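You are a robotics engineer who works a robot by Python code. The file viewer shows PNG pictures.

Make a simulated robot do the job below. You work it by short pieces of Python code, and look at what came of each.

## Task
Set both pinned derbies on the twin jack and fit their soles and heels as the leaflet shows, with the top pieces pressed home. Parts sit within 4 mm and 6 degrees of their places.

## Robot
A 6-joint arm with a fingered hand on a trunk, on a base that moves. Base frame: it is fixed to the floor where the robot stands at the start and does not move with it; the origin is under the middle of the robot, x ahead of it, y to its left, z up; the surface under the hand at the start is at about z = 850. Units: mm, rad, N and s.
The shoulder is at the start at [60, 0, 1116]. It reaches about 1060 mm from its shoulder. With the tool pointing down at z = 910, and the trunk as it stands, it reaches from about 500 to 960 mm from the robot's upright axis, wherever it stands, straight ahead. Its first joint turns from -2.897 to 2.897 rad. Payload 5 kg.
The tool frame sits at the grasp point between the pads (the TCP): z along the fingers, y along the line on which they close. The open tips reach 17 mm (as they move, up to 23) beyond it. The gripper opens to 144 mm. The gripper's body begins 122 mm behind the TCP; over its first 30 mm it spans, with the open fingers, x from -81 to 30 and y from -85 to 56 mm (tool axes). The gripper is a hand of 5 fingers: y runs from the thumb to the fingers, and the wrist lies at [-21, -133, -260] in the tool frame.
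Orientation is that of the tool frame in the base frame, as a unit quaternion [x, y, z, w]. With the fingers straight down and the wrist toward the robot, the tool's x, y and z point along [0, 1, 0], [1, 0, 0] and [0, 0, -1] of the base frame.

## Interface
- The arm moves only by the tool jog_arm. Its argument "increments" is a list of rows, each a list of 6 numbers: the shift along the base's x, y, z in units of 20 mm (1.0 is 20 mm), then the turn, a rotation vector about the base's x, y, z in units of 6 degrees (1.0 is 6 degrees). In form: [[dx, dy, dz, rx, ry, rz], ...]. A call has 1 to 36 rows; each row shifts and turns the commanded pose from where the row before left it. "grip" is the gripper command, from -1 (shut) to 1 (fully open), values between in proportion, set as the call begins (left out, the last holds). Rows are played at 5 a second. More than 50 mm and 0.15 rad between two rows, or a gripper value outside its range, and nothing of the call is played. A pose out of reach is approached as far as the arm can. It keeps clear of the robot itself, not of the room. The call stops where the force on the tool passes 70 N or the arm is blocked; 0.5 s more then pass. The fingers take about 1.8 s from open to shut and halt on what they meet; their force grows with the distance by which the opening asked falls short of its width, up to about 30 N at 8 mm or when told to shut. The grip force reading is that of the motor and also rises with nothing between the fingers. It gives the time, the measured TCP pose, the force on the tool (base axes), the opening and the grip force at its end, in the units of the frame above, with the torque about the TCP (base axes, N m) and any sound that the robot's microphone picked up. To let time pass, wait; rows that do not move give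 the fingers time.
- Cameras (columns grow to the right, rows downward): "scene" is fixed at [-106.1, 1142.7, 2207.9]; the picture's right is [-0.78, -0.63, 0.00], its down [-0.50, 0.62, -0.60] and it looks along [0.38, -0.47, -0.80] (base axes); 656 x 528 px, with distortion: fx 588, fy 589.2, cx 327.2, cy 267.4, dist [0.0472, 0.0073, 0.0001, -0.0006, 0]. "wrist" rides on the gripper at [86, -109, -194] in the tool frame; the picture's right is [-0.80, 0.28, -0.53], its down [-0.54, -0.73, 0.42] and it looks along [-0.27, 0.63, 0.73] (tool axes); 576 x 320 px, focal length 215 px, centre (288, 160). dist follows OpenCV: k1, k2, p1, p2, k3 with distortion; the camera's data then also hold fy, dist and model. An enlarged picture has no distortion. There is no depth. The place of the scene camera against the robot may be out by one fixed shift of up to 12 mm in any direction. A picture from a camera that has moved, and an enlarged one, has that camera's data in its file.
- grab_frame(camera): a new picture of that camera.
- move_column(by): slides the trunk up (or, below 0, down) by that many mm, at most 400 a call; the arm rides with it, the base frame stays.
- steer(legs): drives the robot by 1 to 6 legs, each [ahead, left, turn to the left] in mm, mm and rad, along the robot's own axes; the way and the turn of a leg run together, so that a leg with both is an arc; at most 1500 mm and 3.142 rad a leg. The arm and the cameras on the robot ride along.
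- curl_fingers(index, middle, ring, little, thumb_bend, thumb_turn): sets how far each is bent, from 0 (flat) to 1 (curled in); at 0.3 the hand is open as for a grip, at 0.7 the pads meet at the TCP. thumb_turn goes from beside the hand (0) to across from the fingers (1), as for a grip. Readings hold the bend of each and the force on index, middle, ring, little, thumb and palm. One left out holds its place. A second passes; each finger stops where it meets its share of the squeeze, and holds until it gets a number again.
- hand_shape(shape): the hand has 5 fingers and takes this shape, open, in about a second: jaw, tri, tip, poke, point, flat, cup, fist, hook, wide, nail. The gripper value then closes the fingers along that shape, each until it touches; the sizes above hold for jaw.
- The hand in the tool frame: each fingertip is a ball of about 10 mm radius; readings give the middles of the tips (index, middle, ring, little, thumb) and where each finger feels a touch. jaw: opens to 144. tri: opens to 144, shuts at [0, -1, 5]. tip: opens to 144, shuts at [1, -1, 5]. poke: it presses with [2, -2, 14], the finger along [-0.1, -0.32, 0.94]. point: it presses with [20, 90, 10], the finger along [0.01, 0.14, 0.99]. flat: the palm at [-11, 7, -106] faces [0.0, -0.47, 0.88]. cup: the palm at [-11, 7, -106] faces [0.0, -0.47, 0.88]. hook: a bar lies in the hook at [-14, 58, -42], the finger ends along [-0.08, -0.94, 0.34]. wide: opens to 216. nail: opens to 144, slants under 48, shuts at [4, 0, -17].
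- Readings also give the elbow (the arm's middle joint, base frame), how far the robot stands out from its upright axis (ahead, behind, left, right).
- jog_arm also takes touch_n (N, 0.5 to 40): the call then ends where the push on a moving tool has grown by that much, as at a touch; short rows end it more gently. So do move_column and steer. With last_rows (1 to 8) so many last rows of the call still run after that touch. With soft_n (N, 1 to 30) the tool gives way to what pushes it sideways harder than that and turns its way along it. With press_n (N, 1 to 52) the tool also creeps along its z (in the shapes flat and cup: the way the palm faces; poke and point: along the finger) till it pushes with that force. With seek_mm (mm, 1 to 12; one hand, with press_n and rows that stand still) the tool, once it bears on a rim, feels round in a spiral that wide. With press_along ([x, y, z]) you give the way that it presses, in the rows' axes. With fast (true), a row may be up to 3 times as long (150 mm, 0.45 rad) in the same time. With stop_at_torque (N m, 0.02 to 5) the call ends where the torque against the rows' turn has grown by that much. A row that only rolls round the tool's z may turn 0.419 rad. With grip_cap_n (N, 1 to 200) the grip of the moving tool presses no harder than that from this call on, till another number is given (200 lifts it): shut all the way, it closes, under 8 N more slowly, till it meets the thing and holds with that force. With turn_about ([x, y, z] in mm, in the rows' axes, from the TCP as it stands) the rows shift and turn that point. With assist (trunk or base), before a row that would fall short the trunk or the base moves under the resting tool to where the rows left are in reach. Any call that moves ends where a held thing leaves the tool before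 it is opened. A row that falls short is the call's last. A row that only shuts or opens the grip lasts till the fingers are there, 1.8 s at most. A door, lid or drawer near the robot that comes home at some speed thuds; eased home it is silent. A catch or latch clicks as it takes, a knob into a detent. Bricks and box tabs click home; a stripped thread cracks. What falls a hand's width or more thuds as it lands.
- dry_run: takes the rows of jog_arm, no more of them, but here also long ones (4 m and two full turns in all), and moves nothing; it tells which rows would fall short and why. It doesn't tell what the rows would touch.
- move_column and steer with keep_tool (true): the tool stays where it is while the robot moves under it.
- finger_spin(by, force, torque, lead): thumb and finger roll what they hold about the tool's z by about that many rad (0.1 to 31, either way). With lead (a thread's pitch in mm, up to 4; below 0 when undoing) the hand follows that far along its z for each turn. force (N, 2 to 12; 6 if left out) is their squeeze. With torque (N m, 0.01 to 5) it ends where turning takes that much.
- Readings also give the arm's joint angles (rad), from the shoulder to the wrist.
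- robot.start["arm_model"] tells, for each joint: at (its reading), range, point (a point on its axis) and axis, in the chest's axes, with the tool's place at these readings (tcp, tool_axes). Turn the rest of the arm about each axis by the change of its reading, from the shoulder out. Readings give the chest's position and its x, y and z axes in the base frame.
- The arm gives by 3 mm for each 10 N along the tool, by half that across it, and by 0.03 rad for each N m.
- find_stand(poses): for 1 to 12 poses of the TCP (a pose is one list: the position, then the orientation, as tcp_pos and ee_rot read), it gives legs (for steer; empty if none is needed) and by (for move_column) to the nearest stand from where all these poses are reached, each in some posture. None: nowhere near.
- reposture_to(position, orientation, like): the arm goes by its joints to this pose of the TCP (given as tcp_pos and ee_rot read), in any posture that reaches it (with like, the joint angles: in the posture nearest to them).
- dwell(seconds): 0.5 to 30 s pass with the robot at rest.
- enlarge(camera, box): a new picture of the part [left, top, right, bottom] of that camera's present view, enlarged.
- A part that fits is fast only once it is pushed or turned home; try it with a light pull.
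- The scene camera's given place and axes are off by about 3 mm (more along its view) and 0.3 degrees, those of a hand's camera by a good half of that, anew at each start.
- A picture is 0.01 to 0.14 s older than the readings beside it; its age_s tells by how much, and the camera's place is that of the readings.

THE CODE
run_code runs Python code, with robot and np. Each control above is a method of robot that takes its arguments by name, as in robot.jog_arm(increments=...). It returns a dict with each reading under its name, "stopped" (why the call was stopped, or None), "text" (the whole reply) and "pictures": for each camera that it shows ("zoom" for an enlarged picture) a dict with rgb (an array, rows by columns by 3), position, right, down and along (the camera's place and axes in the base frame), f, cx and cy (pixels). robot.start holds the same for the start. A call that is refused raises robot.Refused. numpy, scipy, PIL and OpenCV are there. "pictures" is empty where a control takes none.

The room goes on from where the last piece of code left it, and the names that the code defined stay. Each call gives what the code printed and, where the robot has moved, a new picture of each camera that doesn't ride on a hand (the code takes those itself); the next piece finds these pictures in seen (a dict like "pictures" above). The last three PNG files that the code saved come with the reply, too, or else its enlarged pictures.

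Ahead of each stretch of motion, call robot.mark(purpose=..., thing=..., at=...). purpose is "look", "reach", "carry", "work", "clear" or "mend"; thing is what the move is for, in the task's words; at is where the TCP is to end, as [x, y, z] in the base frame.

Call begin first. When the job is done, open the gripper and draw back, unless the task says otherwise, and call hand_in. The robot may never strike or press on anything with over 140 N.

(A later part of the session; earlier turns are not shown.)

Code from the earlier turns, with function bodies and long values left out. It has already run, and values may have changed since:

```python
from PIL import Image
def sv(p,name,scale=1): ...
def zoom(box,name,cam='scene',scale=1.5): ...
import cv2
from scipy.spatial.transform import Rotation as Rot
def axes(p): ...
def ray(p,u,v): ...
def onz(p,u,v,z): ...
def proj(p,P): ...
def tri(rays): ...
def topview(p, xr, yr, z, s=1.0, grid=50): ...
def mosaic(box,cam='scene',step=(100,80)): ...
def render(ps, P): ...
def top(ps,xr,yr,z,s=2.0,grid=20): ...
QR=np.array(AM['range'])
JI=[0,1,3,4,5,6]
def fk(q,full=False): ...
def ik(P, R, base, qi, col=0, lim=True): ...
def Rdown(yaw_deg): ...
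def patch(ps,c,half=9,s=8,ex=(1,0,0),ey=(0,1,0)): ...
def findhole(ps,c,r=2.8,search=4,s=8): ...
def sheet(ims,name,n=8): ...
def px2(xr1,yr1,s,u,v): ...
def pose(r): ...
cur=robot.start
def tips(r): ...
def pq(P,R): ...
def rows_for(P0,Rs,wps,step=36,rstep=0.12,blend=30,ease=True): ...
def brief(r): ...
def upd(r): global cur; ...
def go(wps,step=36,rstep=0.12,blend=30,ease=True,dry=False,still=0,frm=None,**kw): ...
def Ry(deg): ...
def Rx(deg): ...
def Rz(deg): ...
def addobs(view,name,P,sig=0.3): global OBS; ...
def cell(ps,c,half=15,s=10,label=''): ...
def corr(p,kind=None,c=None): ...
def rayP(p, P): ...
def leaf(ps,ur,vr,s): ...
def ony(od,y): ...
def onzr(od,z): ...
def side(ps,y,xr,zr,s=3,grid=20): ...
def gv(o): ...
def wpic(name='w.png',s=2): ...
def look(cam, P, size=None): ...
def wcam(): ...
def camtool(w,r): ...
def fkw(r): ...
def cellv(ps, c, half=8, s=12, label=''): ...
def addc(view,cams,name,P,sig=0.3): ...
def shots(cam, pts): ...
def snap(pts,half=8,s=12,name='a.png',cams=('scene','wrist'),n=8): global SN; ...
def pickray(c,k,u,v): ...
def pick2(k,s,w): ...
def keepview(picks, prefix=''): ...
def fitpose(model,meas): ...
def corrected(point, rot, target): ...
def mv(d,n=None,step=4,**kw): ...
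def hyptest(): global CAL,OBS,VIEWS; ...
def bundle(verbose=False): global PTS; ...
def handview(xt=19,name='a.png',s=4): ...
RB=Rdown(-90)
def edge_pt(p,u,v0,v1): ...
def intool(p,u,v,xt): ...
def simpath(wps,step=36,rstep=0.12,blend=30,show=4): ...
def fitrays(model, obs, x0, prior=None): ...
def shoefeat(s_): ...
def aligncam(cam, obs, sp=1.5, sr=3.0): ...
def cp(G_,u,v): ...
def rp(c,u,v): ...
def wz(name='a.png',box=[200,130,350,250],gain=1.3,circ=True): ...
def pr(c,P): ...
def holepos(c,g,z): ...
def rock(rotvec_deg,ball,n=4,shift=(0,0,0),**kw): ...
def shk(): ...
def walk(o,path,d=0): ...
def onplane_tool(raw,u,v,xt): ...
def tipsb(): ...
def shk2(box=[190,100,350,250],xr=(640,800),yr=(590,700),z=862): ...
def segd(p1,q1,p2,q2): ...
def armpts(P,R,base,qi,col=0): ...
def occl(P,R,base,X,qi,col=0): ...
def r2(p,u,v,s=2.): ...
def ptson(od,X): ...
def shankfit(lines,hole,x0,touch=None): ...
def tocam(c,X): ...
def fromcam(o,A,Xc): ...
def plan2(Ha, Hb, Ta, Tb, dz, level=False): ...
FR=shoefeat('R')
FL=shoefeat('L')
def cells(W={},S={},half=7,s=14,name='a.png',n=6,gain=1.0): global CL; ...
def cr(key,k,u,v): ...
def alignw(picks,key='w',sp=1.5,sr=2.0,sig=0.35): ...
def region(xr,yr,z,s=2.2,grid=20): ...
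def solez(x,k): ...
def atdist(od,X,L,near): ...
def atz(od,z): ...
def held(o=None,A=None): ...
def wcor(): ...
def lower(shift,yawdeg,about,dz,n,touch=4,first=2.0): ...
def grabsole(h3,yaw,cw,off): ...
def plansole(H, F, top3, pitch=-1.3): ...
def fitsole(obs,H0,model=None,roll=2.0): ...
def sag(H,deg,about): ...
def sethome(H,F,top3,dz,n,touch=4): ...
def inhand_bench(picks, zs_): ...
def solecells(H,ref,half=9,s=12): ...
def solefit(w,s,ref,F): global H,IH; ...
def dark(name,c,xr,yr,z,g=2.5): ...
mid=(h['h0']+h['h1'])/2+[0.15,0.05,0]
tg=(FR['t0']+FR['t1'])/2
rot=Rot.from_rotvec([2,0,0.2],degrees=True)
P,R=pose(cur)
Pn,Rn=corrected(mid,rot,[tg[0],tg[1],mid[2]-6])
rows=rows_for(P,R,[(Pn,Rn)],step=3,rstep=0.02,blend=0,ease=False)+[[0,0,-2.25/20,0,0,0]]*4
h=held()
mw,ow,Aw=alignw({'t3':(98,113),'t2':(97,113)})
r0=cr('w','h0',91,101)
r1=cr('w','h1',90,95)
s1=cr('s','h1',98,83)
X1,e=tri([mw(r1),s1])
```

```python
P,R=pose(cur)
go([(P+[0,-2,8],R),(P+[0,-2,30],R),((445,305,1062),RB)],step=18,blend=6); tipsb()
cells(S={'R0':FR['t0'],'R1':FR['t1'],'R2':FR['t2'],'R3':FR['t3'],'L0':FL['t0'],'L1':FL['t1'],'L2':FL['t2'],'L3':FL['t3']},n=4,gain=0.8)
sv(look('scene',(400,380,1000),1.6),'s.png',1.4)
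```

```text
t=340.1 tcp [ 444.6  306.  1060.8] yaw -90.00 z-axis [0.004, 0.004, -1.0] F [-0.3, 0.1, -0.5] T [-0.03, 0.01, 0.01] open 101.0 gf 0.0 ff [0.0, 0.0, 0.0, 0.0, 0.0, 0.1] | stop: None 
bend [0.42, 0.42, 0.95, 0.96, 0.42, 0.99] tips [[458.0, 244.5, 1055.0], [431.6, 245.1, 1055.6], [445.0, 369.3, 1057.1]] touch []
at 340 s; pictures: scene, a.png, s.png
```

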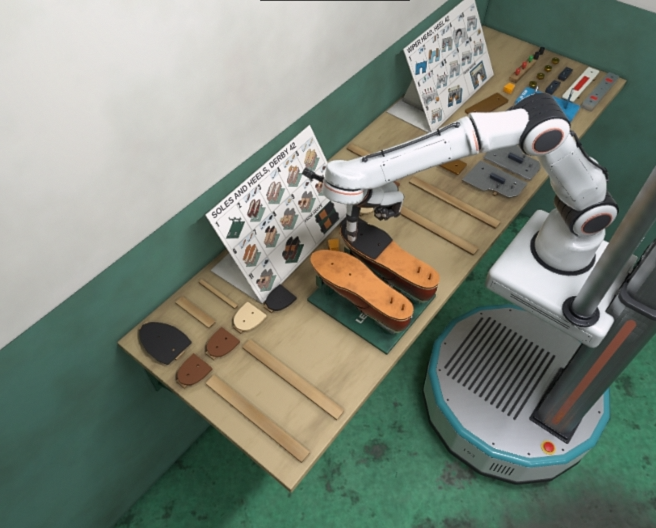

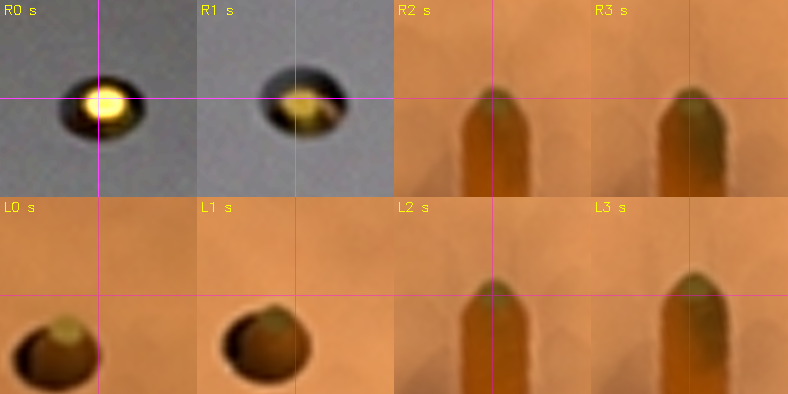

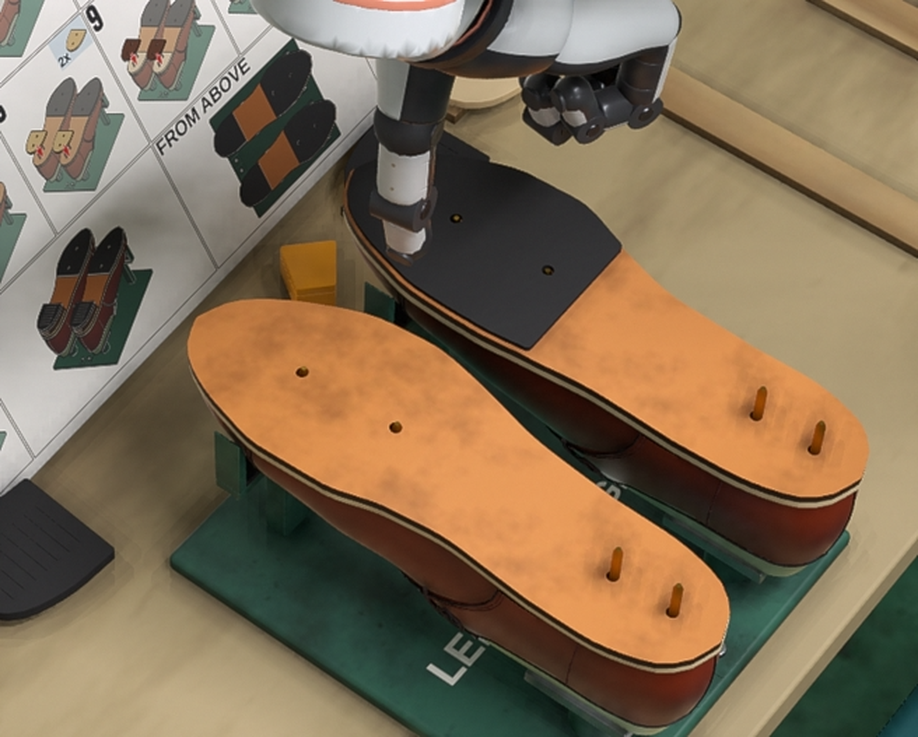

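```python
am=robot.start['arm_model']; print(am)
# left shoe pins now
pk={'L0':(66,133),'L1':(78,123),'L2':(100,96),'L3':(103,90)}
for k,uv in pk.items():
    z=FL['t'+k[1]][2]; print(k,atz(cr('s',k,*uv),z),FL['t'+k[1]])
pk={'R0':(104,102),'R1':(103,103),'R2':(101,100),'R3':(101,100)}
for k,uv in pk.items():
    z=FR['t'+k[1]][2]; print(k,atz(cr('s',k,*uv),z),FR['t'+k[1]])
Image.fromarray(region((500,820),(480,900),864,s=3,grid=20)).save('u.png')
Image.fromarray(region((500,700),(-160,260),864,s=3,grid=20)).save('t.png')
```

```text
{'at': [-0.64158, -0.25045, 0.0, 1.99107, -0.75939, 1.06971, 0.55117], 'range': [[-2.86234, 2.86234], [-1.46608, 2.05949], [0.0, 0.0], [0.03491, 2.56563], [-2.86234, 2.86234], [-2.86234, 2.86234], [-3.00197, 3.00197]], 'point': [[59.7, -0.8, -171.4], [59.6, -1.0, 0.3], [38.5, -16.8, 103.0], [19.7, -31.0, 352.6], [128.6, 50.3, 369.1], [348.9, 214.9, 322.2], [391.1, 215.0, 266.3]], 'axis': [[0.0003, 0.0009, -1.0], [-0.5984, 0.8012, 0.0005], [0.0, 0.0, 0.0], [-0.5984, 0.8012, 0.0005], [0.7897, 0.59, -0.1682], [-0.0613, 0.7384, -0.6715], [0.6019, 0.0011, -0.7985]], 'slides': [False, False, False, False, False, False, False], 'tcp': [482.3, 236.6, 62.0], 'tool_axes': [[-0.0003, 1.0, 0.0012], [1.0, 0.0003, 0.0002], [0.0002, 0.0012, -1.0]]}
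L0 [ 459.61  430.7  1004.81] [ 459.74  426.81 1004.81]
L1 [ 403.42  429.76 1006.06] [ 403.53  427.13 1006.06]
L2 [ 277.4   426.7  1012.41] [ 277.45  426.92 1012.41]
L3 [ 244.29  426.12 1012.44] [ 244.31  426.9  1012.44]
R0 [ 458.86  308.01 1004.89] [ 459.42  307.94 1004.89]
R1 [ 402.82  307.83 1005.83] [ 403.36  307.62 1005.83]
R2 [ 276.42  307.24 1012.84] [ 276.69  307.16 1012.84]
R3 [ 243.34  307.02 1012.91] [ 243.61  306.93 1012.91]
at 340 s; pictures: u.png, t.png
```

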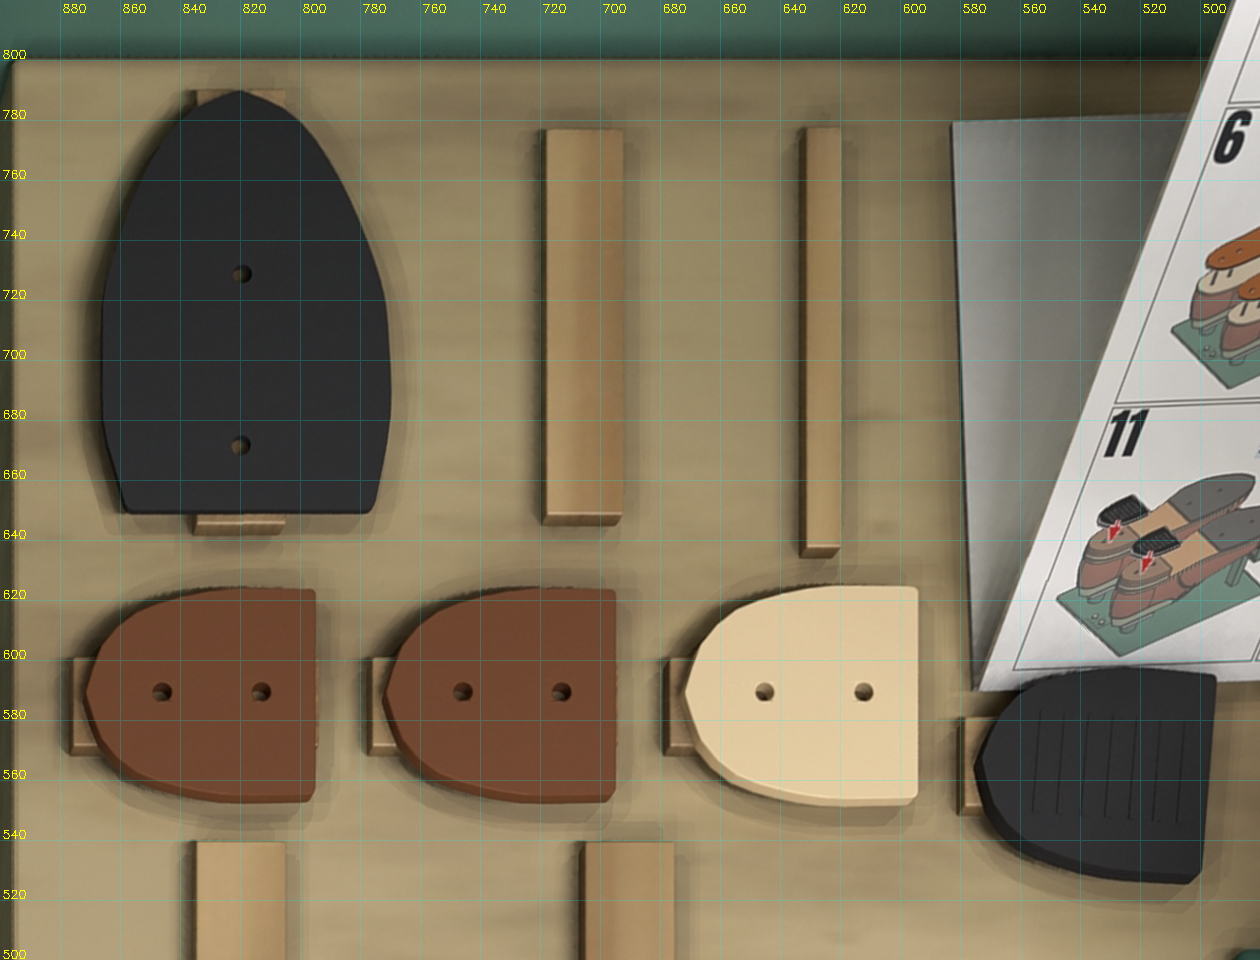

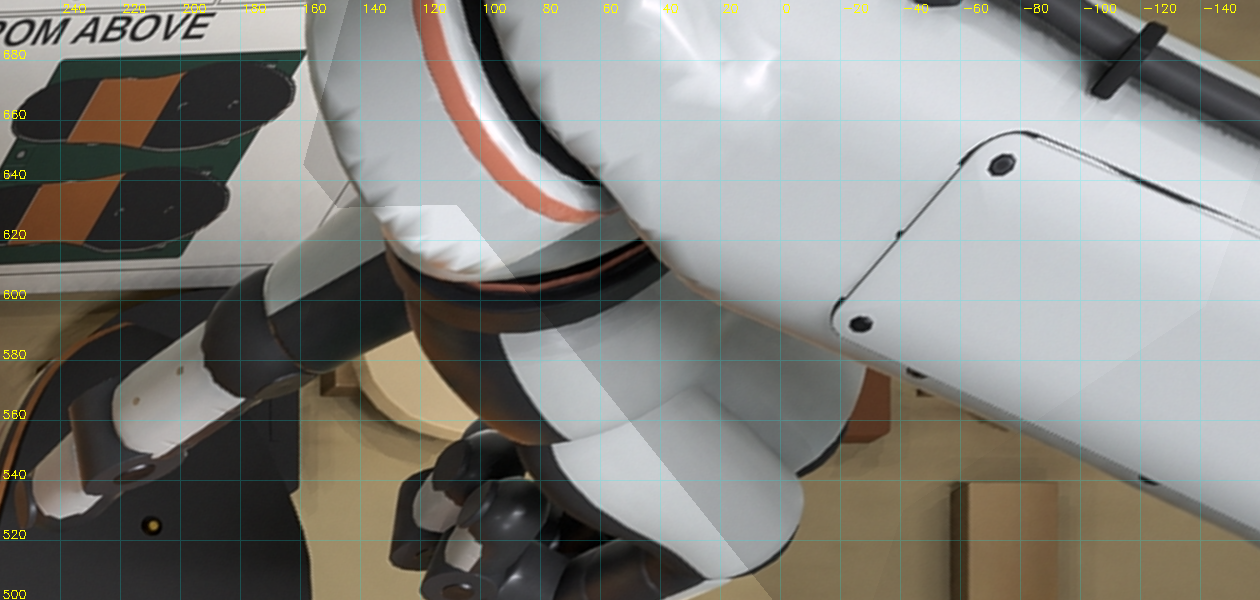

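```python
def marg(P,yaw,base,col=0):
    R=Rdown(yaw); best=None
    for qi in ([0,0.5,0,1.5,-np.sin(np.radians(-yaw))*1.1,1.2,np.radians(-yaw)*1.1],):
        W=np.array(P)+R@np.array([-21,-133,-260]); qi=np.array(qi,float); qi[0]=-np.arctan2(W[1]-base[1],W[0]-base[0]-60)
        rel=np.radians(yaw)+qi[0]; qi[4]=np.sin(rel)*1.0; qi[6]=np.clip(-rel,-2.9,2.9)
        q,e=ik(P,R,base,qi,col)
    m=np.minimum(q[JI]-QR[JI,0],QR[JI,1]-q[JI])
    return q,e,m
jobs={'hsA':((694,819,868),90),'hsB':((694,819,868),-90),'hsAp':((424,430,1011),90),'hsBp':((424,430,1011),-90),
 'b2R':((589,-110,868),0),'b2L':((589,820,868),0),'crL':((589,620,868),0),'crR':((589,90,868),0),
 'pR90':((270,307,1000),90),'pL90':((270,427,1000),90),'pL90h':((270,427,1060),90),
 'tR-90':((570,200,868),-90),'tL-90':((565,535,868),-90),'pR0':((258,307,1012),0),'pL0':((258,427,1012),0),
 'tR90':((570,200,868),90),'tL90':((565,535,868),90),'pR180':((258,307,1012),180),'pL180':((258,427,1012),180)}
for base in [(-33,420,0),(-33,480,0),(-33,570,0),(-70,250,0),(-70,450,0),(-120,350,0),(-200,370,0),(-33,-33,0)]:
    print(base)
    for k,(P_,y_) in jobs.items():
        q,e,m=marg(P_,y_,base)
        print('   ',k,np.round(q[JI],2),'err %.0f'%e,'minmarg %.2f'%m.min(),'j',JI[int(m.argmin())]+1)
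```

```text
1.21  0.63 -1.22  2.02  1.49] err 0 minmarg 0.60 j 4
    hsAp [ 0.58  0.25  1.86  0.    1.73 -2.86] err 0 minmarg 0.14 j 7
    hsBp [ 0.01 -0.07  2.24 -1.1   1.29  1.6 ] err 0 minmarg 0.32 j 4
    b2R [ 1.02  1.45  0.21  0.24  1.29 -1.54] err 37 minmarg 0.17 j 4
    b2L [-0.49  0.46  1.98 -1.29  0.36  1.5 ] err 0 minmarg 0.58 j 4
    crL [-0.07  0.34  2.17 -1.89  0.05  1.92] err 0 minmarg 0.40 j 4
    crR [ 0.86  0.85  1.29  0.57  0.82 -1.62] err 0 minmarg 1.21 j 2
    pR90 [ 0.89  0.16  2.   -0.22  1.74 -3.  ] err 50 minmarg 0.00 j 7
    pL90 [ 0.77 -0.05  2.24 -0.09  1.71 -3.  ] err 14 minmarg 0.00 j 7
    pL90h [ 0.76 -0.13  2.17 -0.18  1.89 -3.  ] err 19 minmarg 0.00 j 7
    tR-90 [ 0.42  0.64  1.68 -1.15  0.89  1.58] err 0 minmarg 0.89 j 4
    tL-90 [-0.19  0.54  1.85 -1.09  1.23  1.91] err 0 minmarg 0.72 j 4
    pR0 [ 1.24 -0.3   2.45  0.5   1.08 -2.01] err 0 minmarg 0.12 j 4
    pL0 [ 1.01 -0.55  2.57  0.36  1.12 -1.67] err 39 minmarg 0.00 j 4
    tR90 [ 0.72  1.17  0.71 -0.23  2.06 -3.  ] err 14 minmarg 0.00 j 7
    tL90 [ 0.29  0.66  1.63  0.29  1.37 -2.63] err 0 minmarg 0.37 j 7
    pR180 [ 0.21  0.05  2.52 -0.95  1.25 -3.  ] err 212 minmarg 0.00 j 7
    pL180 [-0.13 -0.1   2.51 -0.69  1.47 -3.  ] err 182 minmarg 0.00 j 7
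(-70, 250, 0)
    hsA [-0.55  1.46  0.21  0.26  1.23 -1.53] err 57 minmarg 0.17 j 4
    hsB [-0.81  1.44  0.21 -1.11  1.96  1.69] err 153 minmarg 0.17 j 4
    hsAp [-0.11  0.15  2.    0.41  1.25 -2.21] err 0 minmarg 0.57 j 4
    hsBp [-0.65  0.3   1.79 -1.06  1.8   1.82] err 0 minmarg 0.78 j 4
    b2R [ 0.68  0.7   1.56  0.72  0.6  -1.54] err 0 minmarg 1.01 j 4
    b2L [-0.87  1.06  0.91 -0.93  0.97  0.99] err 0 minmarg 0.88 j 4
    crL [-0.65  0.66  1.63 -1.05  0.55  1.26] err 0 minmarg 0.93 j 4
    crR [ 0.37  0.48  1.94  1.06  0.28 -1.49] err 0 minmarg 0.62 j 4
    pR90 [ 0.24 -0.24  2.44  0.26  1.43 -2.56] err 0 minmarg 0.13 j 4
    pL90 [-0.15 -0.26  2.45  0.46  1.17 -2.2 ] err 0 minmarg 0.11 j 4
    pL90h [-0.15 -0.35  2.36  0.34  1.33 -2.11] err 0 minmarg 0.20 j 4
    tR-90 [-0.15  0.62  1.7  -1.1   1.26  1.83] err 0 minmarg 0.86 j 4
    tL-90 [-0.65  0.97  1.09 -1.08  1.84  1.78] err 0 minmarg 1.02 j 6
    pR0 [-0.27 -0.67  2.57 -0.47  0.9   0.15] err 66 minmarg 0.00 j 4
    pL0 [-0.86 -0.52  2.57 -0.92  0.97  0.99] err 28 minmarg 0.00 j 4
    tR90 [ 0.29  0.77  1.44  0.24  1.45 -2.61] err 0 minmarg 0.40 j 7
    tL90 [-0.25  0.74  1.5   0.54  1.07 -2.13] err 0 minmarg 0.87 j 7
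    pR180 [-0.47 -0.06  2.27 -0.41  1.67 -3.  ] err 114 minmarg 0.00 j 7
    pL180 [-0.61  0.06  2.09 -0.29  1.73 -3.  ] err 73 minmarg 0.00 j 7
(-70, 450, 0)
    hsA [-0.32  1.31  0.45  0.23  1.45 -1.85] err 0 minmarg 0.42 j 4
    hsB [-0.64  1.44  0.21 -1.29  2.17  1.41] err 58 minmarg 0.17 j 4
    hsAp [ 0.32  0.2   1.92  0.17  1.56 -2.61] err 0 minmarg 0.39 j 7
    hsBp [-0.27  0.07  2.09 -1.09  1.49  1.71] err 0 minmarg 0.48 j 4
    b2R [ 0.9   1.17  0.72  0.34  1.07 -1.49] err 0 minmarg 0.69 j 4
    b2L [-0.65  0.66  1.63 -1.05  0.55  1.26] err 0 minmarg 0.93 j 4
    crL [-0.31  0.46  1.98 -1.22  0.24  1.35] err 0 minmarg 0.59 j 4
    crR [ 0.68  0.7   1.56  0.72  0.6  -1.54] err 0 minmarg 1.01 j 4
    pR90 [ 0.73  0.03  2.16 -0.06  1.71 -3.  ] err 3 minmarg 0.00 j 7
    pL90 [ 0.47 -0.16  2.36  0.12  1.57 -2.77] err 0 minmarg 0.20 j 4
    pL90h [ 0.47 -0.24  2.28  0.03  1.76 -2.76] err 0 minmarg 0.25 j 7
    tR-90 [ 0.2   0.63  1.68 -1.14  1.04  1.68] err 0 minmarg 0.88 j 4
    tL-90 [-0.38  0.69  1.58 -1.05  1.44  1.87] err 0 minmarg 0.99 j 4
    pR0 [ 0.87 -0.51  2.57  0.41  0.96 -1.53] err 26 minmarg 0.00 j 4
    pL0 [ 0.28 -0.66  2.57 -0.    0.9  -0.66] err 65 minmarg 0.00 j 4
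    tR90 [ 0.57  1.03  0.98 -0.05  1.85 -2.85] err 0 minmarg 0.15 j 7
    tL90 [ 0.08  0.7   1.57  0.4   1.26 -2.44] err 0 minmarg 0.56 j 7
    pR180 [-0.11 -0.03  2.43 -0.7   1.46 -3.  ] err 184 minmarg 0.00 j 7
    pL180 [-0.35 -0.09  2.36 -0.51  1.61 -3.  ] err 144 minmarg 0.00 j 7
(-120, 350, 0)
    hsA [-0.41  1.45  0.21  0.26  1.33 -1.68] err 55 minmarg 0.17 j 4
    hsB [-0.69  1.44  0.21 -1.16  1.95  1.59] err 130 minmarg 0.17 j 4
    hsAp [ 0.1   0.27  1.83  0.28  1.43 -2.39] err 0 minmarg 0.61 j 7
    hsBp [-0.44  0.28  1.82 -1.09  1.66  1.72] err 0 minmarg 0.74 j 4
    b2R [ 0.75  1.    1.03  0.45  0.84 -1.39] err 0 minmarg 1.00 j 4
    b2L [-0.72  0.93  1.15 -0.9   0.77  0.99] err 0 minmarg 1.12 j 4
    crL [-0.45  0.64  1.67 -0.97  0.41  1.1 ] err 0 minmarg 0.90 j 4
    crR [ 0.5   0.67  1.62  0.73  0.45 -1.33] err 0 minmarg 0.95 j 4
    pR90 [ 0.46 -0.01  2.21  0.13  1.57 -2.76] err 0 minmarg 0.24 j 7
    pL90 [ 0.15 -0.11  2.31  0.32  1.37 -2.48] err 0 minmarg 0.25 j 4
    pL90h [ 0.15 -0.19  2.23  0.22  1.53 -2.43] err 0 minmarg 0.33 j 4
    tR-90 [ 0.02  0.72  1.53 -1.11  1.21  1.67] err 0 minmarg 1.04 j 4
    tL-90 [-0.49  0.93  1.16 -1.09  1.71  1.73] err 0 minmarg 1.13 j 4
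    pR0 [ 0.32 -0.55  2.57  0.15  0.71 -0.74] err 35 minmarg 0.00 j 4
    pL0 [-0.3  -0.55  2.57 -0.5   0.71  0.33] err 36 minmarg 0.00 j 4
    tR90 [ 0.41  1.02  1.    0.06  1.73 -2.69] err 0 minmarg 0.32 j 7
    tL90 [-0.08  0.83  1.34  0.42  1.24 -2.25] err 0 minmarg 0.75 j 7
    pR180 [-0.28  0.02  2.26 -0.56  1.57 -3.  ] err 157 minmarg 0.00 j 7
    pL180 [-0.45  0.06  2.13 -0.42  1.67 -3.  ] err 117 minmarg 0.00 j 7
(-200, 370, 0)
    hsA [-0.36  1.46  0.21  0.32  1.23 -1.72] err 104 minmarg 0.17 j 4
    hsB [-0.63  1.45  0.21 -1.1   1.78  1.62] err 166 minmarg 0.17 j 4
    hsAp [ 0.12  0.49  1.52  0.22  1.54 -2.39] err 0 minmarg 0.62 j 7
    hsBp [-0.35  0.45  1.57 -1.12  1.68  1.6 ] err 0 minmarg 0.99 j 4
    b2R [ 0.7   1.45  0.21  0.15  1.18 -1.18] err 6 minmarg 0.17 j 4
    b2L [-0.63  1.12  0.8  -0.78  0.87  0.72] err 0 minmarg 0.77 j 4
    crL [-0.37  0.8   1.39 -0.71  0.46  0.74] err 0 minmarg 1.17 j 4
    crR [ 0.47  0.88  1.25  0.46  0.58 -1.07] err 0 minmarg 1.18 j 2
    pR90 [ 0.42  0.2   1.96  0.13  1.59 -2.72] err 0 minmarg 0.29 j 7
    pL90 [ 0.17  0.11  2.07  0.29  1.4  -2.49] err 0 minmarg 0.49 j 4
    pL90h [ 0.17  0.04  2.    0.21  1.55 -2.44] err 0 minmarg 0.56 j 7
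    tR-90 [ 0.05  0.95  1.13 -1.1   1.36  1.47] err 0 minmarg 1.09 j 4
    tL-90 [-0.41  1.18  0.69 -1.19  1.9   1.47] err 0 minmarg 0.65 j 4
    pR0 [ 0.3  -0.37  2.51  0.33  0.48 -0.79] err 0 minmarg 0.06 j 4
    pL0 [-0.14 -0.4   2.53 -0.35  0.44  0.22] err 0 minmarg 0.03 j 4
    tR90 [ 0.39  1.44  0.21 -0.12  2.11 -2.66] err 16 minmarg 0.17 j 4
    tL90 [-0.05  1.09  0.87  0.26  1.47 -2.2 ] err 0 minmarg 0.80 j 7
    pR180 [-0.2   0.17  2.09 -0.61  1.54 -3.  ] err 175 minmarg 0.00 j 7
    pL180 [-0.37  0.21  1.97 -0.47  1.65 -3.  ] err 140 minmarg 0.00 j 7
(-33, -33, 0)
    hsA [-0.83  1.49  0.21  0.37  0.76 -1.19] err 173 minmarg 0.17 j 4
    hsB [-0.99  1.45  0.21 -0.87  1.61  2.04] err 297 minmarg 0.17 j 4
    hsAp [-0.67  0.34  1.74  0.5   0.9  -1.6 ] err 0 minmarg 0.83 j 4
    hsBp [-1.01  0.87  0.9  -1.32  2.48  1.58] err 0 minmarg 0.38 j 6
    b2R [ 0.22  0.36  2.14  1.47  0.15 -1.73] err 0 minmarg 0.43 j 4
    b2L [-1.08  1.48  0.21 -0.95  1.09  1.02] err 126 minmarg 0.17 j 4
    crL [-0.98  1.34  0.4  -0.96  1.28  0.82] err 0 minmarg 0.36 j 4
    crR [-0.24  0.36  2.13 -1.53  0.17  1.64] err 0 minmarg 0.43 j 4
    pR90 [-0.67 -0.16  2.37  0.63  0.8  -1.71] err 0 minmarg 0.20 j 4
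    pL90 [-0.9   0.07  2.12  0.61  0.65 -1.44] err 0 minmarg 0.45 j 4
    pL90h [-0.9  -0.01  2.04  0.44  0.79 -1.3 ] err 0 minmarg 0.52 j 4
    tR-90 [-0.62  0.8   1.39 -1.03  1.66  1.9 ] err 0 minmarg 1.10 j 7
    tL-90 [-0.94  1.43  0.21 -1.27  2.34  1.58] err 76 minmarg 0.17 j 4
    pR0 [-1.28 -0.18  2.35 -1.09  1.1   1.46] err 0 minmarg 0.21 j 4
    pL0 [-1.36  0.13  2.01 -1.09  1.17  1.47] err 0 minmarg 0.55 j 4
    tR90 [-0.18  0.64  1.67  0.57  1.06 -2.25] err 0 minmarg 0.75 j 7
    tL90 [-0.66  1.02  1.    0.44  0.96 -1.57] err 0 minmarg 0.96 j 4
    pR180 [-0.81  0.28  1.82 -0.14  1.82 -3.  ] err 15 minmarg 0.00 j 7
    pL180 [-0.93  0.53  1.45 -0.12  1.92 -2.94] err 0 minmarg 0.06 j 7
at 340 s; pictures: none, as the robot has not moved
```

```python
P,R=pose(cur)
zn=corr(robot.enlarge(camera='wrist',box=[260,80,380,200])['pictures']['zoom'])
Pc=zn['position']-R@np.array([86.3,-108.4,-193.6])
def prof(zn,xt,yr,zr,s=8):
    ys=np.arange(yr[0],yr[1],1/s); zs=np.arange(zr[0],zr[1],1/s)
    Z,Y=np.meshgrid(zs,ys,indexing='ij')
    G=np.stack([np.full(Z.shape,xt),Y,Z],-1)@R.T+P
    im=np.clip(render([zn],G)*2.0,0,255).astype(np.uint8).copy()
    for y in range(int(yr[0]),int(yr[1]),10):
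        c=int((y-yr[0])*s); cv2.line(im,(c,0),(c,im.shape[0]),(0,255,255),1); cv2.putText(im,str(y),(c+2,12),0,0.4,(255,255,0),1)
    for z in range(int(zr[0]),int(zr[1]),10):
        c=int((z-zr[0])*s); cv2.line(im,(0,c),(im.shape[1],c),(0,255,255),1); cv2.putText(im,str(z),(2,c-2),0,0.4,(255,255,0),1)
    return im
im=prof(zn,13.,(30,130),(-60,30)); print(cur['fingertips'])
t=cur['fingertips'][0]; cv2.circle(im,(int((t[1]-30)*8),int((t[2]+60)*8)),80,(255,0,255),1)
Image.fromarray(im).save('t.png')
sv(zn,'w.png',2)
S_=corr(robot.grab_frame(camera='scene')['pictures']['scene'])
for base in [(-33,540,0),(-33,570,0),(-25,600,0)]:
    for k in ('hsB','hsBp'):
        q,e,m=marg(*jobs[k],base); print(base,k,np.round(q[JI],2),round(e))
```

```text
[[13.4, 61.5, 5.6], [-13.0, 60.9, 4.9], [-35.3, -9.6, -78.8], [-51.3, -11.1, -88.5], [0.4, -63.3, 4.0]]
(-33, 540, 0) hsB [-0.57  1.37  0.34 -1.34  2.23  1.33] 0
(-33, 540, 0) hsBp [-0.07 -0.07  2.24 -1.1   1.34  1.63] 0
(-33, 570, 0) hsB [-0.54  1.21  0.63 -1.22  2.02  1.49] 0
(-33, 570, 0) hsBp [ 0.01 -0.07  2.24 -1.1   1.29  1.6 ] 0
(-25, 600, 0) hsB [-0.51  1.1   0.85 -1.15  1.88  1.59] 0
(-25, 600, 0) hsBp [ 0.09 -0.09  2.26 -1.1   1.23  1.56] 0
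at 340 s; pictures: t.png, w.png
```

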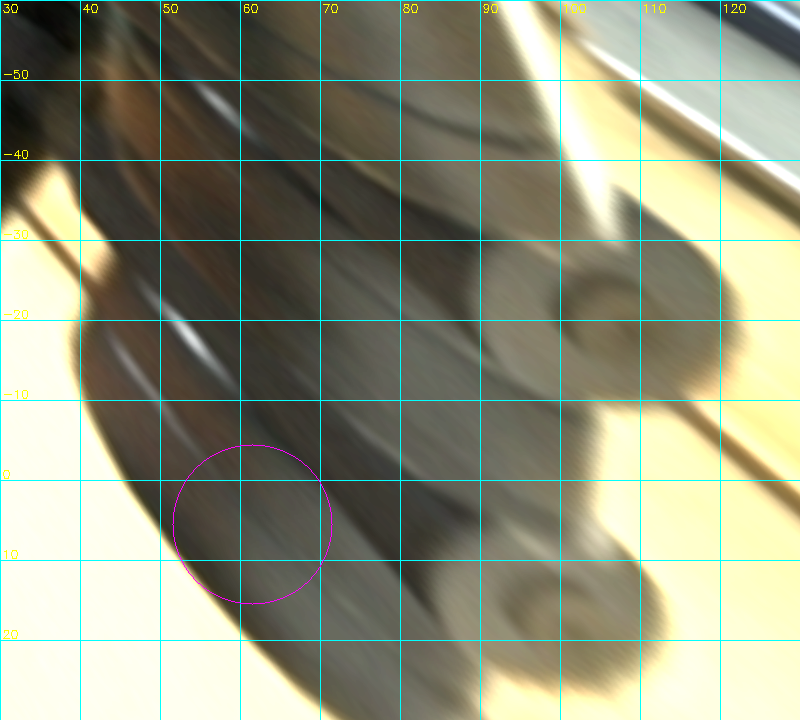

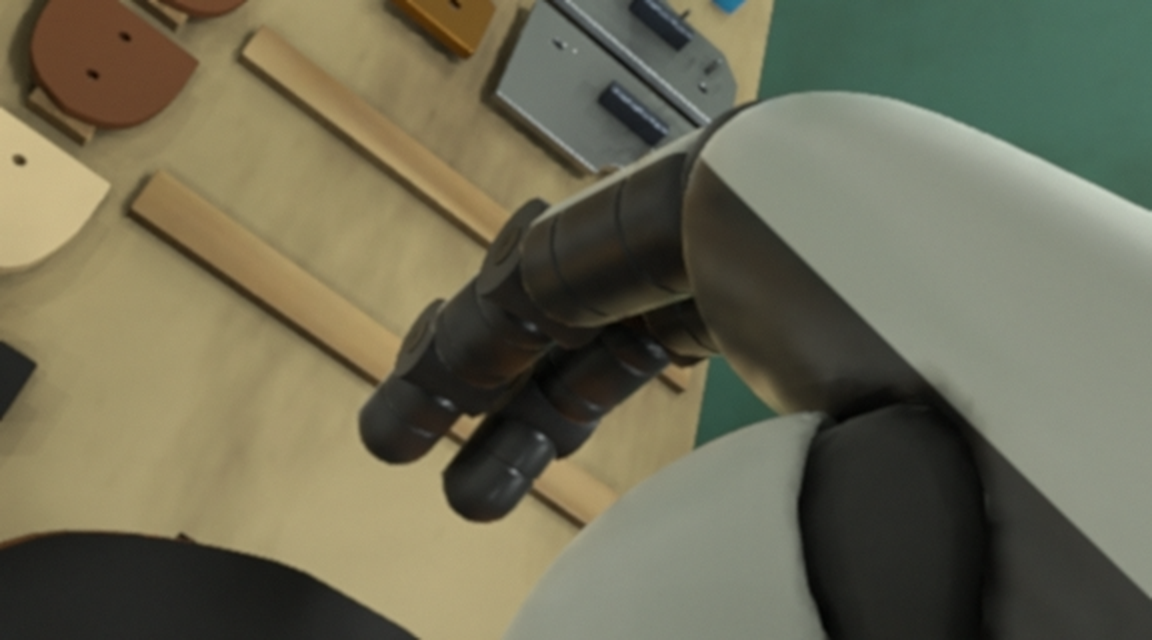

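```python
FL0={k:v.copy() for k,v in FL.items()}
FL['t0']=np.array([459.8,430.7,1004.8]);FL['t1']=np.array([403.6,429.7,1006.06]);FL['t2']=np.array([277.5,426.7,1012.4]);FL['t3']=np.array([244.4,426.1,1012.4])
robot.mark(purpose='reach',thing='left half sole',at=[692.5,818,868])
upd(robot.steer(legs=[[4.3,612,-0.007]])); print(cur['robot x, y, heading'])
Rg=Rx(-0.6)@Rdown(-90)
simpath([((640,835,985),Rg),((690,818,930),Rg),((691,818,892),Rg)],show=3)
```

```text
t=343.6 tcp [ 451.6  914.8 1062. ] yaw -90.46 z-axis [0.002, 0.002, -1.0] F [0.4, -0.3, -0.9] T [0.01, 0.01, 0.01] open 101.0 gf 0.1 ff [0.0, 0.1, 0.0, 0.0, 0.0, 0.1] | stop: None 
[-29.3, 577.9, -0.001]
0 [ 465.94  908.72 1056.14] [-0.85  0.55  0.    1.31 -1.21  2.22  1.65] 0.0
3 [ 552.    872.27 1020.96] [-0.71  0.69  0.    1.18 -1.21  2.13  1.59] 0.0
6 [636.5  836.9  982.98] [-0.6   0.89  0.    0.94 -1.25  2.1   1.49] 0.0
9 [690.56 818.   908.64] [-0.54  1.12  0.    0.72 -1.24  2.05  1.47] 0.0
10 [691. 818. 892.] [-0.54  1.13  0.    0.73 -1.22  2.02  1.5 ] 0.0
max joint step 0.08968511234848586
at 344 s; pictures: scene
```

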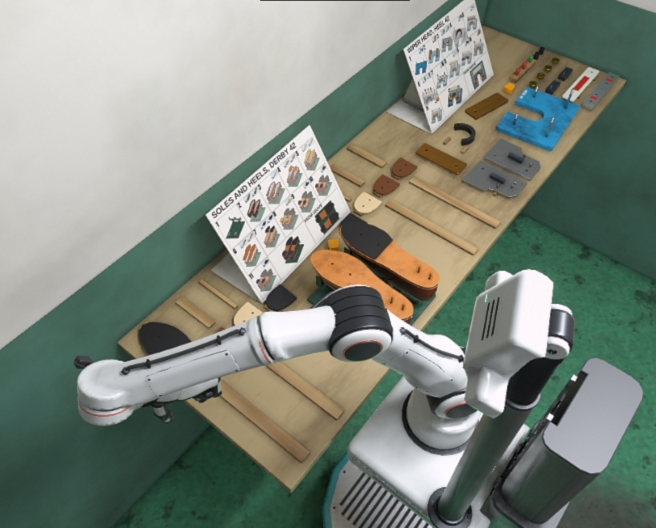

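```python
Image.fromarray(region((500,660),(-160,260),864.5,s=3.2,grid=20)).save('t.png')
REG_R=corr(shots('scene',[(x,y,864) for x in (540,580,620) for y in np.arange(-130,260,40)]))
go([((640,835,985),Rg),((689,818,930),Rg),((690,818,890),Rg)],still=2,grip=gv(118)); tipsb()
c,Pc=wz('a.png',[210,110,360,300],gain=1.6)
Image.fromarray(np.clip(top(corr(robot.enlarge(camera='wrist',box=[160,100,380,320])['pictures']['zoom']),(630,810),(730,910),864,s=4.0,grid=20)*1.6,0,255).astype(np.uint8)).save('u.png')
```

```text
t=346.3 tcp [688.  818.4 887.6] yaw -89.77 z-axis [0.0, -0.01, -1.0] F [0.4, 1.4, 0.0] T [0.03, 0.02, 0.01] open 117.2 gf 0.1 ff [0.0, 0.0, 0.0, 0.0, 0.0, 0.0] | stop: None 
bend [0.37, 0.37, 0.95, 0.96, 0.37, 0.98] tips [[701.6, 749.8, 884.3], [675.2, 748.7, 883.1], [687.8, 889.7, 882.7]] touch []
tcp by camera [689.34 820.13 887.9 ]
at 346 s; pictures: scene, t.png, a.png, u.png
```

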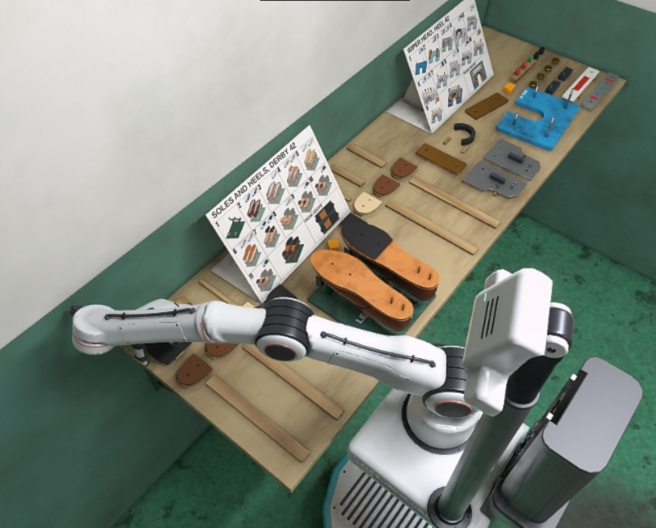

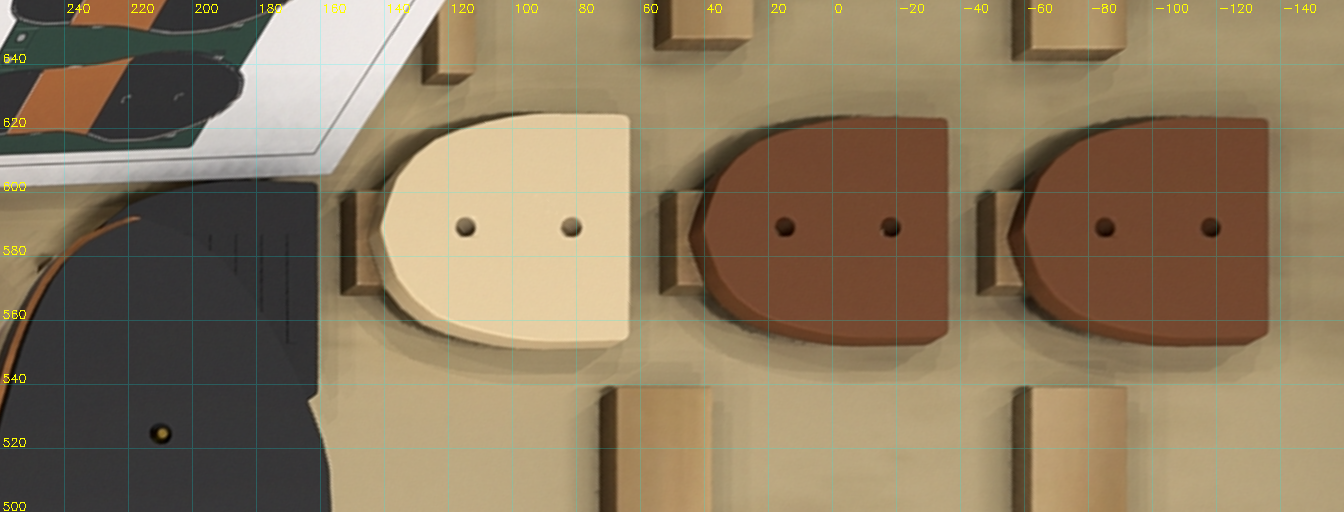

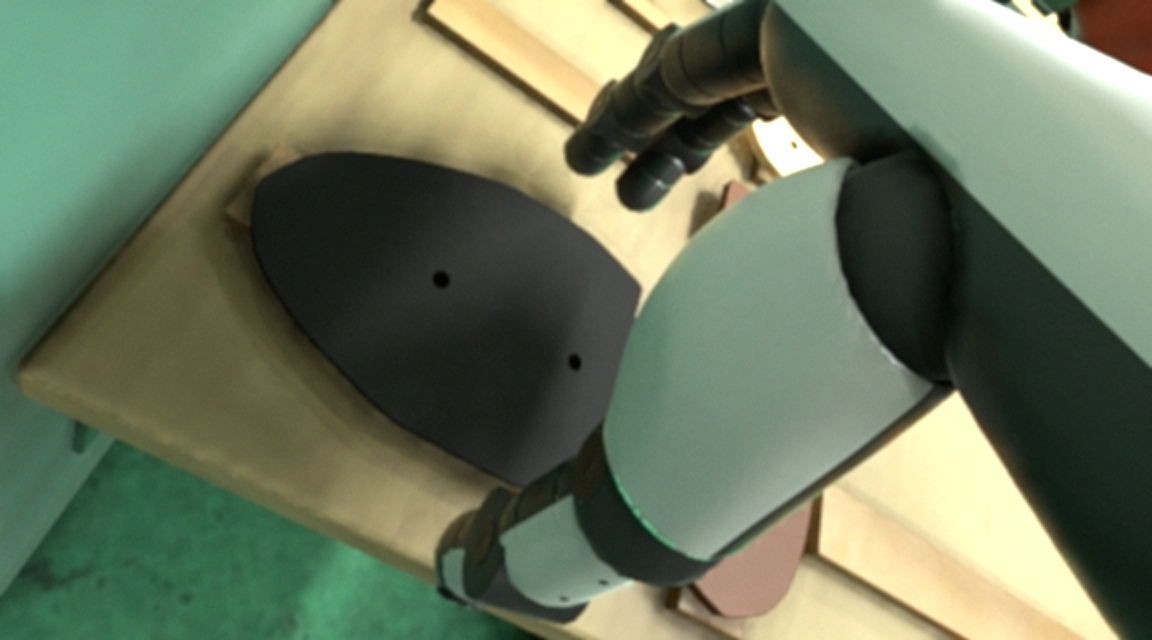

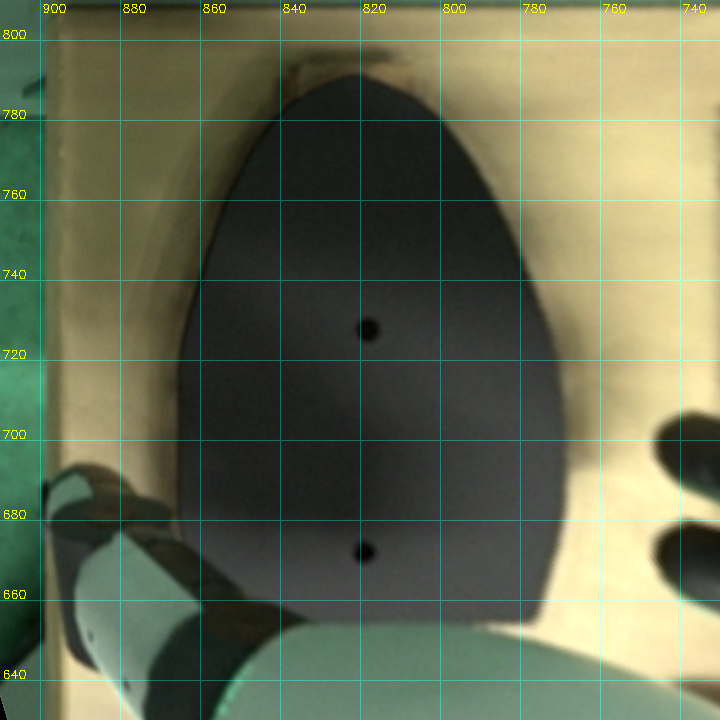

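```python
P,R=pose(cur)
d=np.array([2.8,-3.5,-20.5])
rows=[[d[0]/40,d[1]/40,-6/20,0,0,-0.4/6]]*2+[[0,0,-4.5/20,0,0,0],[0,0,-4/20,0,0,0]]
upd(robot.jog_arm(increments=rows,touch_n=4)); tipsb()
c,Pc=wz('a.png',[210,110,360,300],gain=1.6)
Image.fromarray(np.clip(top(corr(robot.enlarge(camera='wrist',box=[160,100,380,320])['pictures']['zoom']),(630,810),(730,910),863,s=4.0,grid=20)*1.6,0,255).astype(np.uint8)).save('u.png')
```

```text
t=347.7 tcp [692.8 815.  867.3] yaw -90.80 z-axis [-0.002, -0.012, -1.0] F [-0.5, 0.0, 0.5] T [-0.03, 0.01, -0.01] open 117.2 gf 0.1 ff [0.1, 0.0, 0.0, 0.0, 0.0, 0.0] | stop: None 
bend [0.37, 0.37, 0.95, 0.96, 0.37, 0.98] tips [[705.1, 746.2, 864.1], [678.7, 745.5, 863.0], [693.9, 886.2, 862.2]] touch []
tcp by camera [692.29 817.11 868.78]
at 348 s; pictures: scene, a.png, u.png
```

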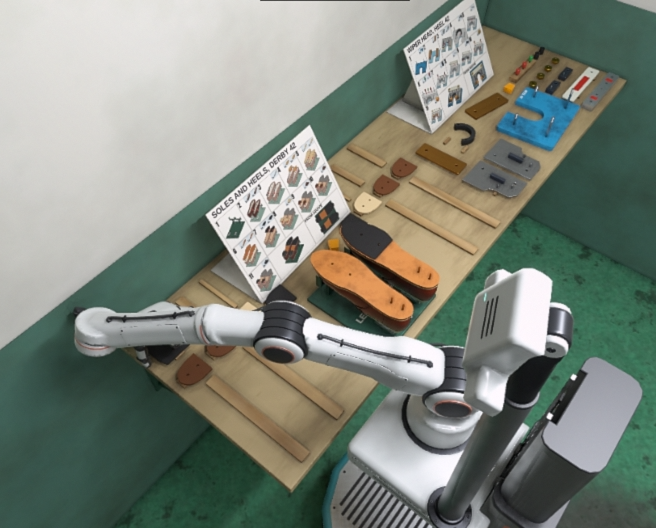

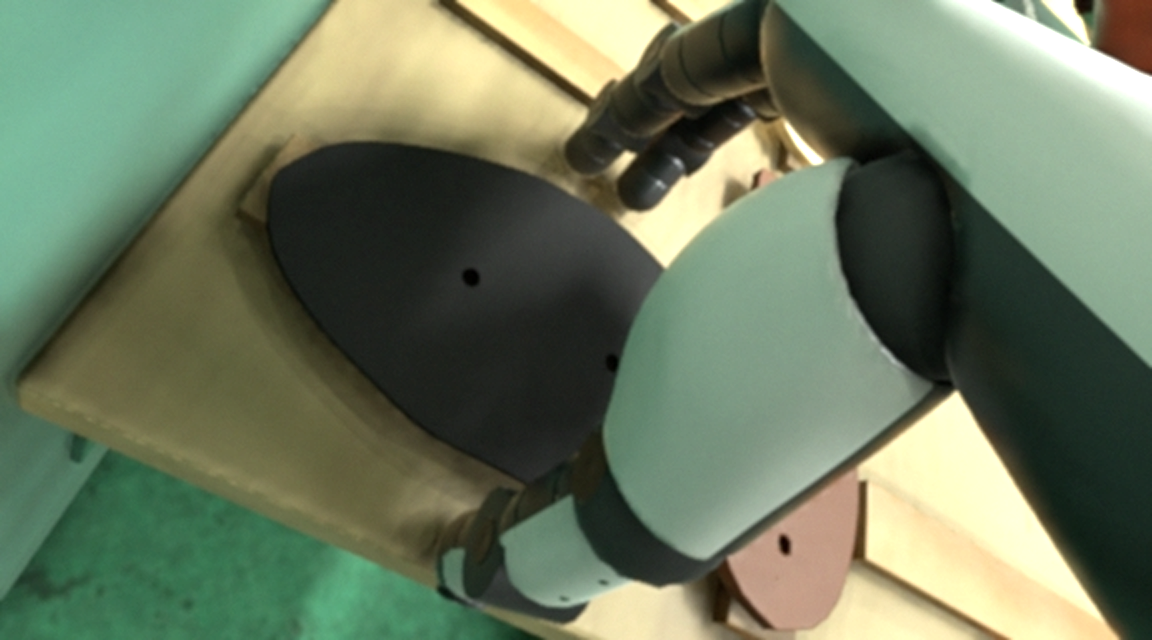

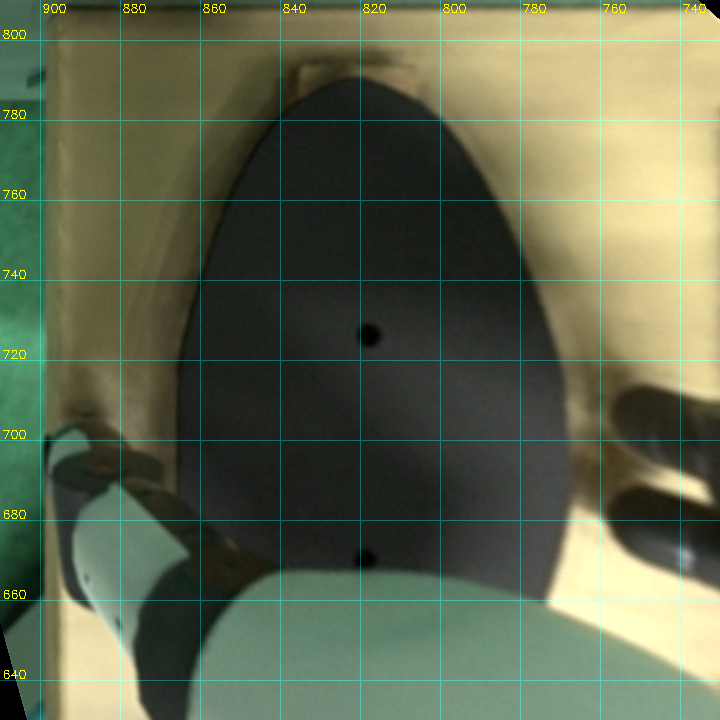

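```python
upd(robot.jog_arm(increments=[[-0.4/20,0,-1.7/20,0,0,0]]+[[0]*6]*3,grip=gv(74),grip_cap_n=15)); tipsb()
c,Pc=wz('w.png',[210,110,360,300],gain=1.6)
cells(W={'h0':(726.2,817.8,863),'h1':(670.2,818.6,863)},S={'h0':(728,819,864),'h1':(672,819,864)},gain=0.8)
```

```text
t=348.9 tcp [692.4 815.3 866.8] yaw -90.69 z-axis [-0.002, -0.01, -1.0] F [-0.2, 0.3, 1.6] T [0.14, 0.0, 0.0] open 89.1 gf 14.7 ff [6.0, 5.6, 0.1, 0.1, 13.7, 0.0] | stop: None 
bend [0.46, 0.46, 0.97, 0.98, 0.45, 0.99] tips [[703.9, 762.4, 862.3], [679.7, 761.2, 862.9], [692.6, 873.4, 862.1]] touch [('i', [703.7, 770.7, 861.6], [11.8, 44.4, 5.6]), ('m', [679.4, 769.7, 862.0], [-12.4, 45.7, 5.3]), ('t', [694.2, 866.5, 860.1], [1.2, -51.3, 6.2])]
tcp by camera [692.21 816.52 868.06]
at 349 s; pictures: scene, w.png, a.png
```

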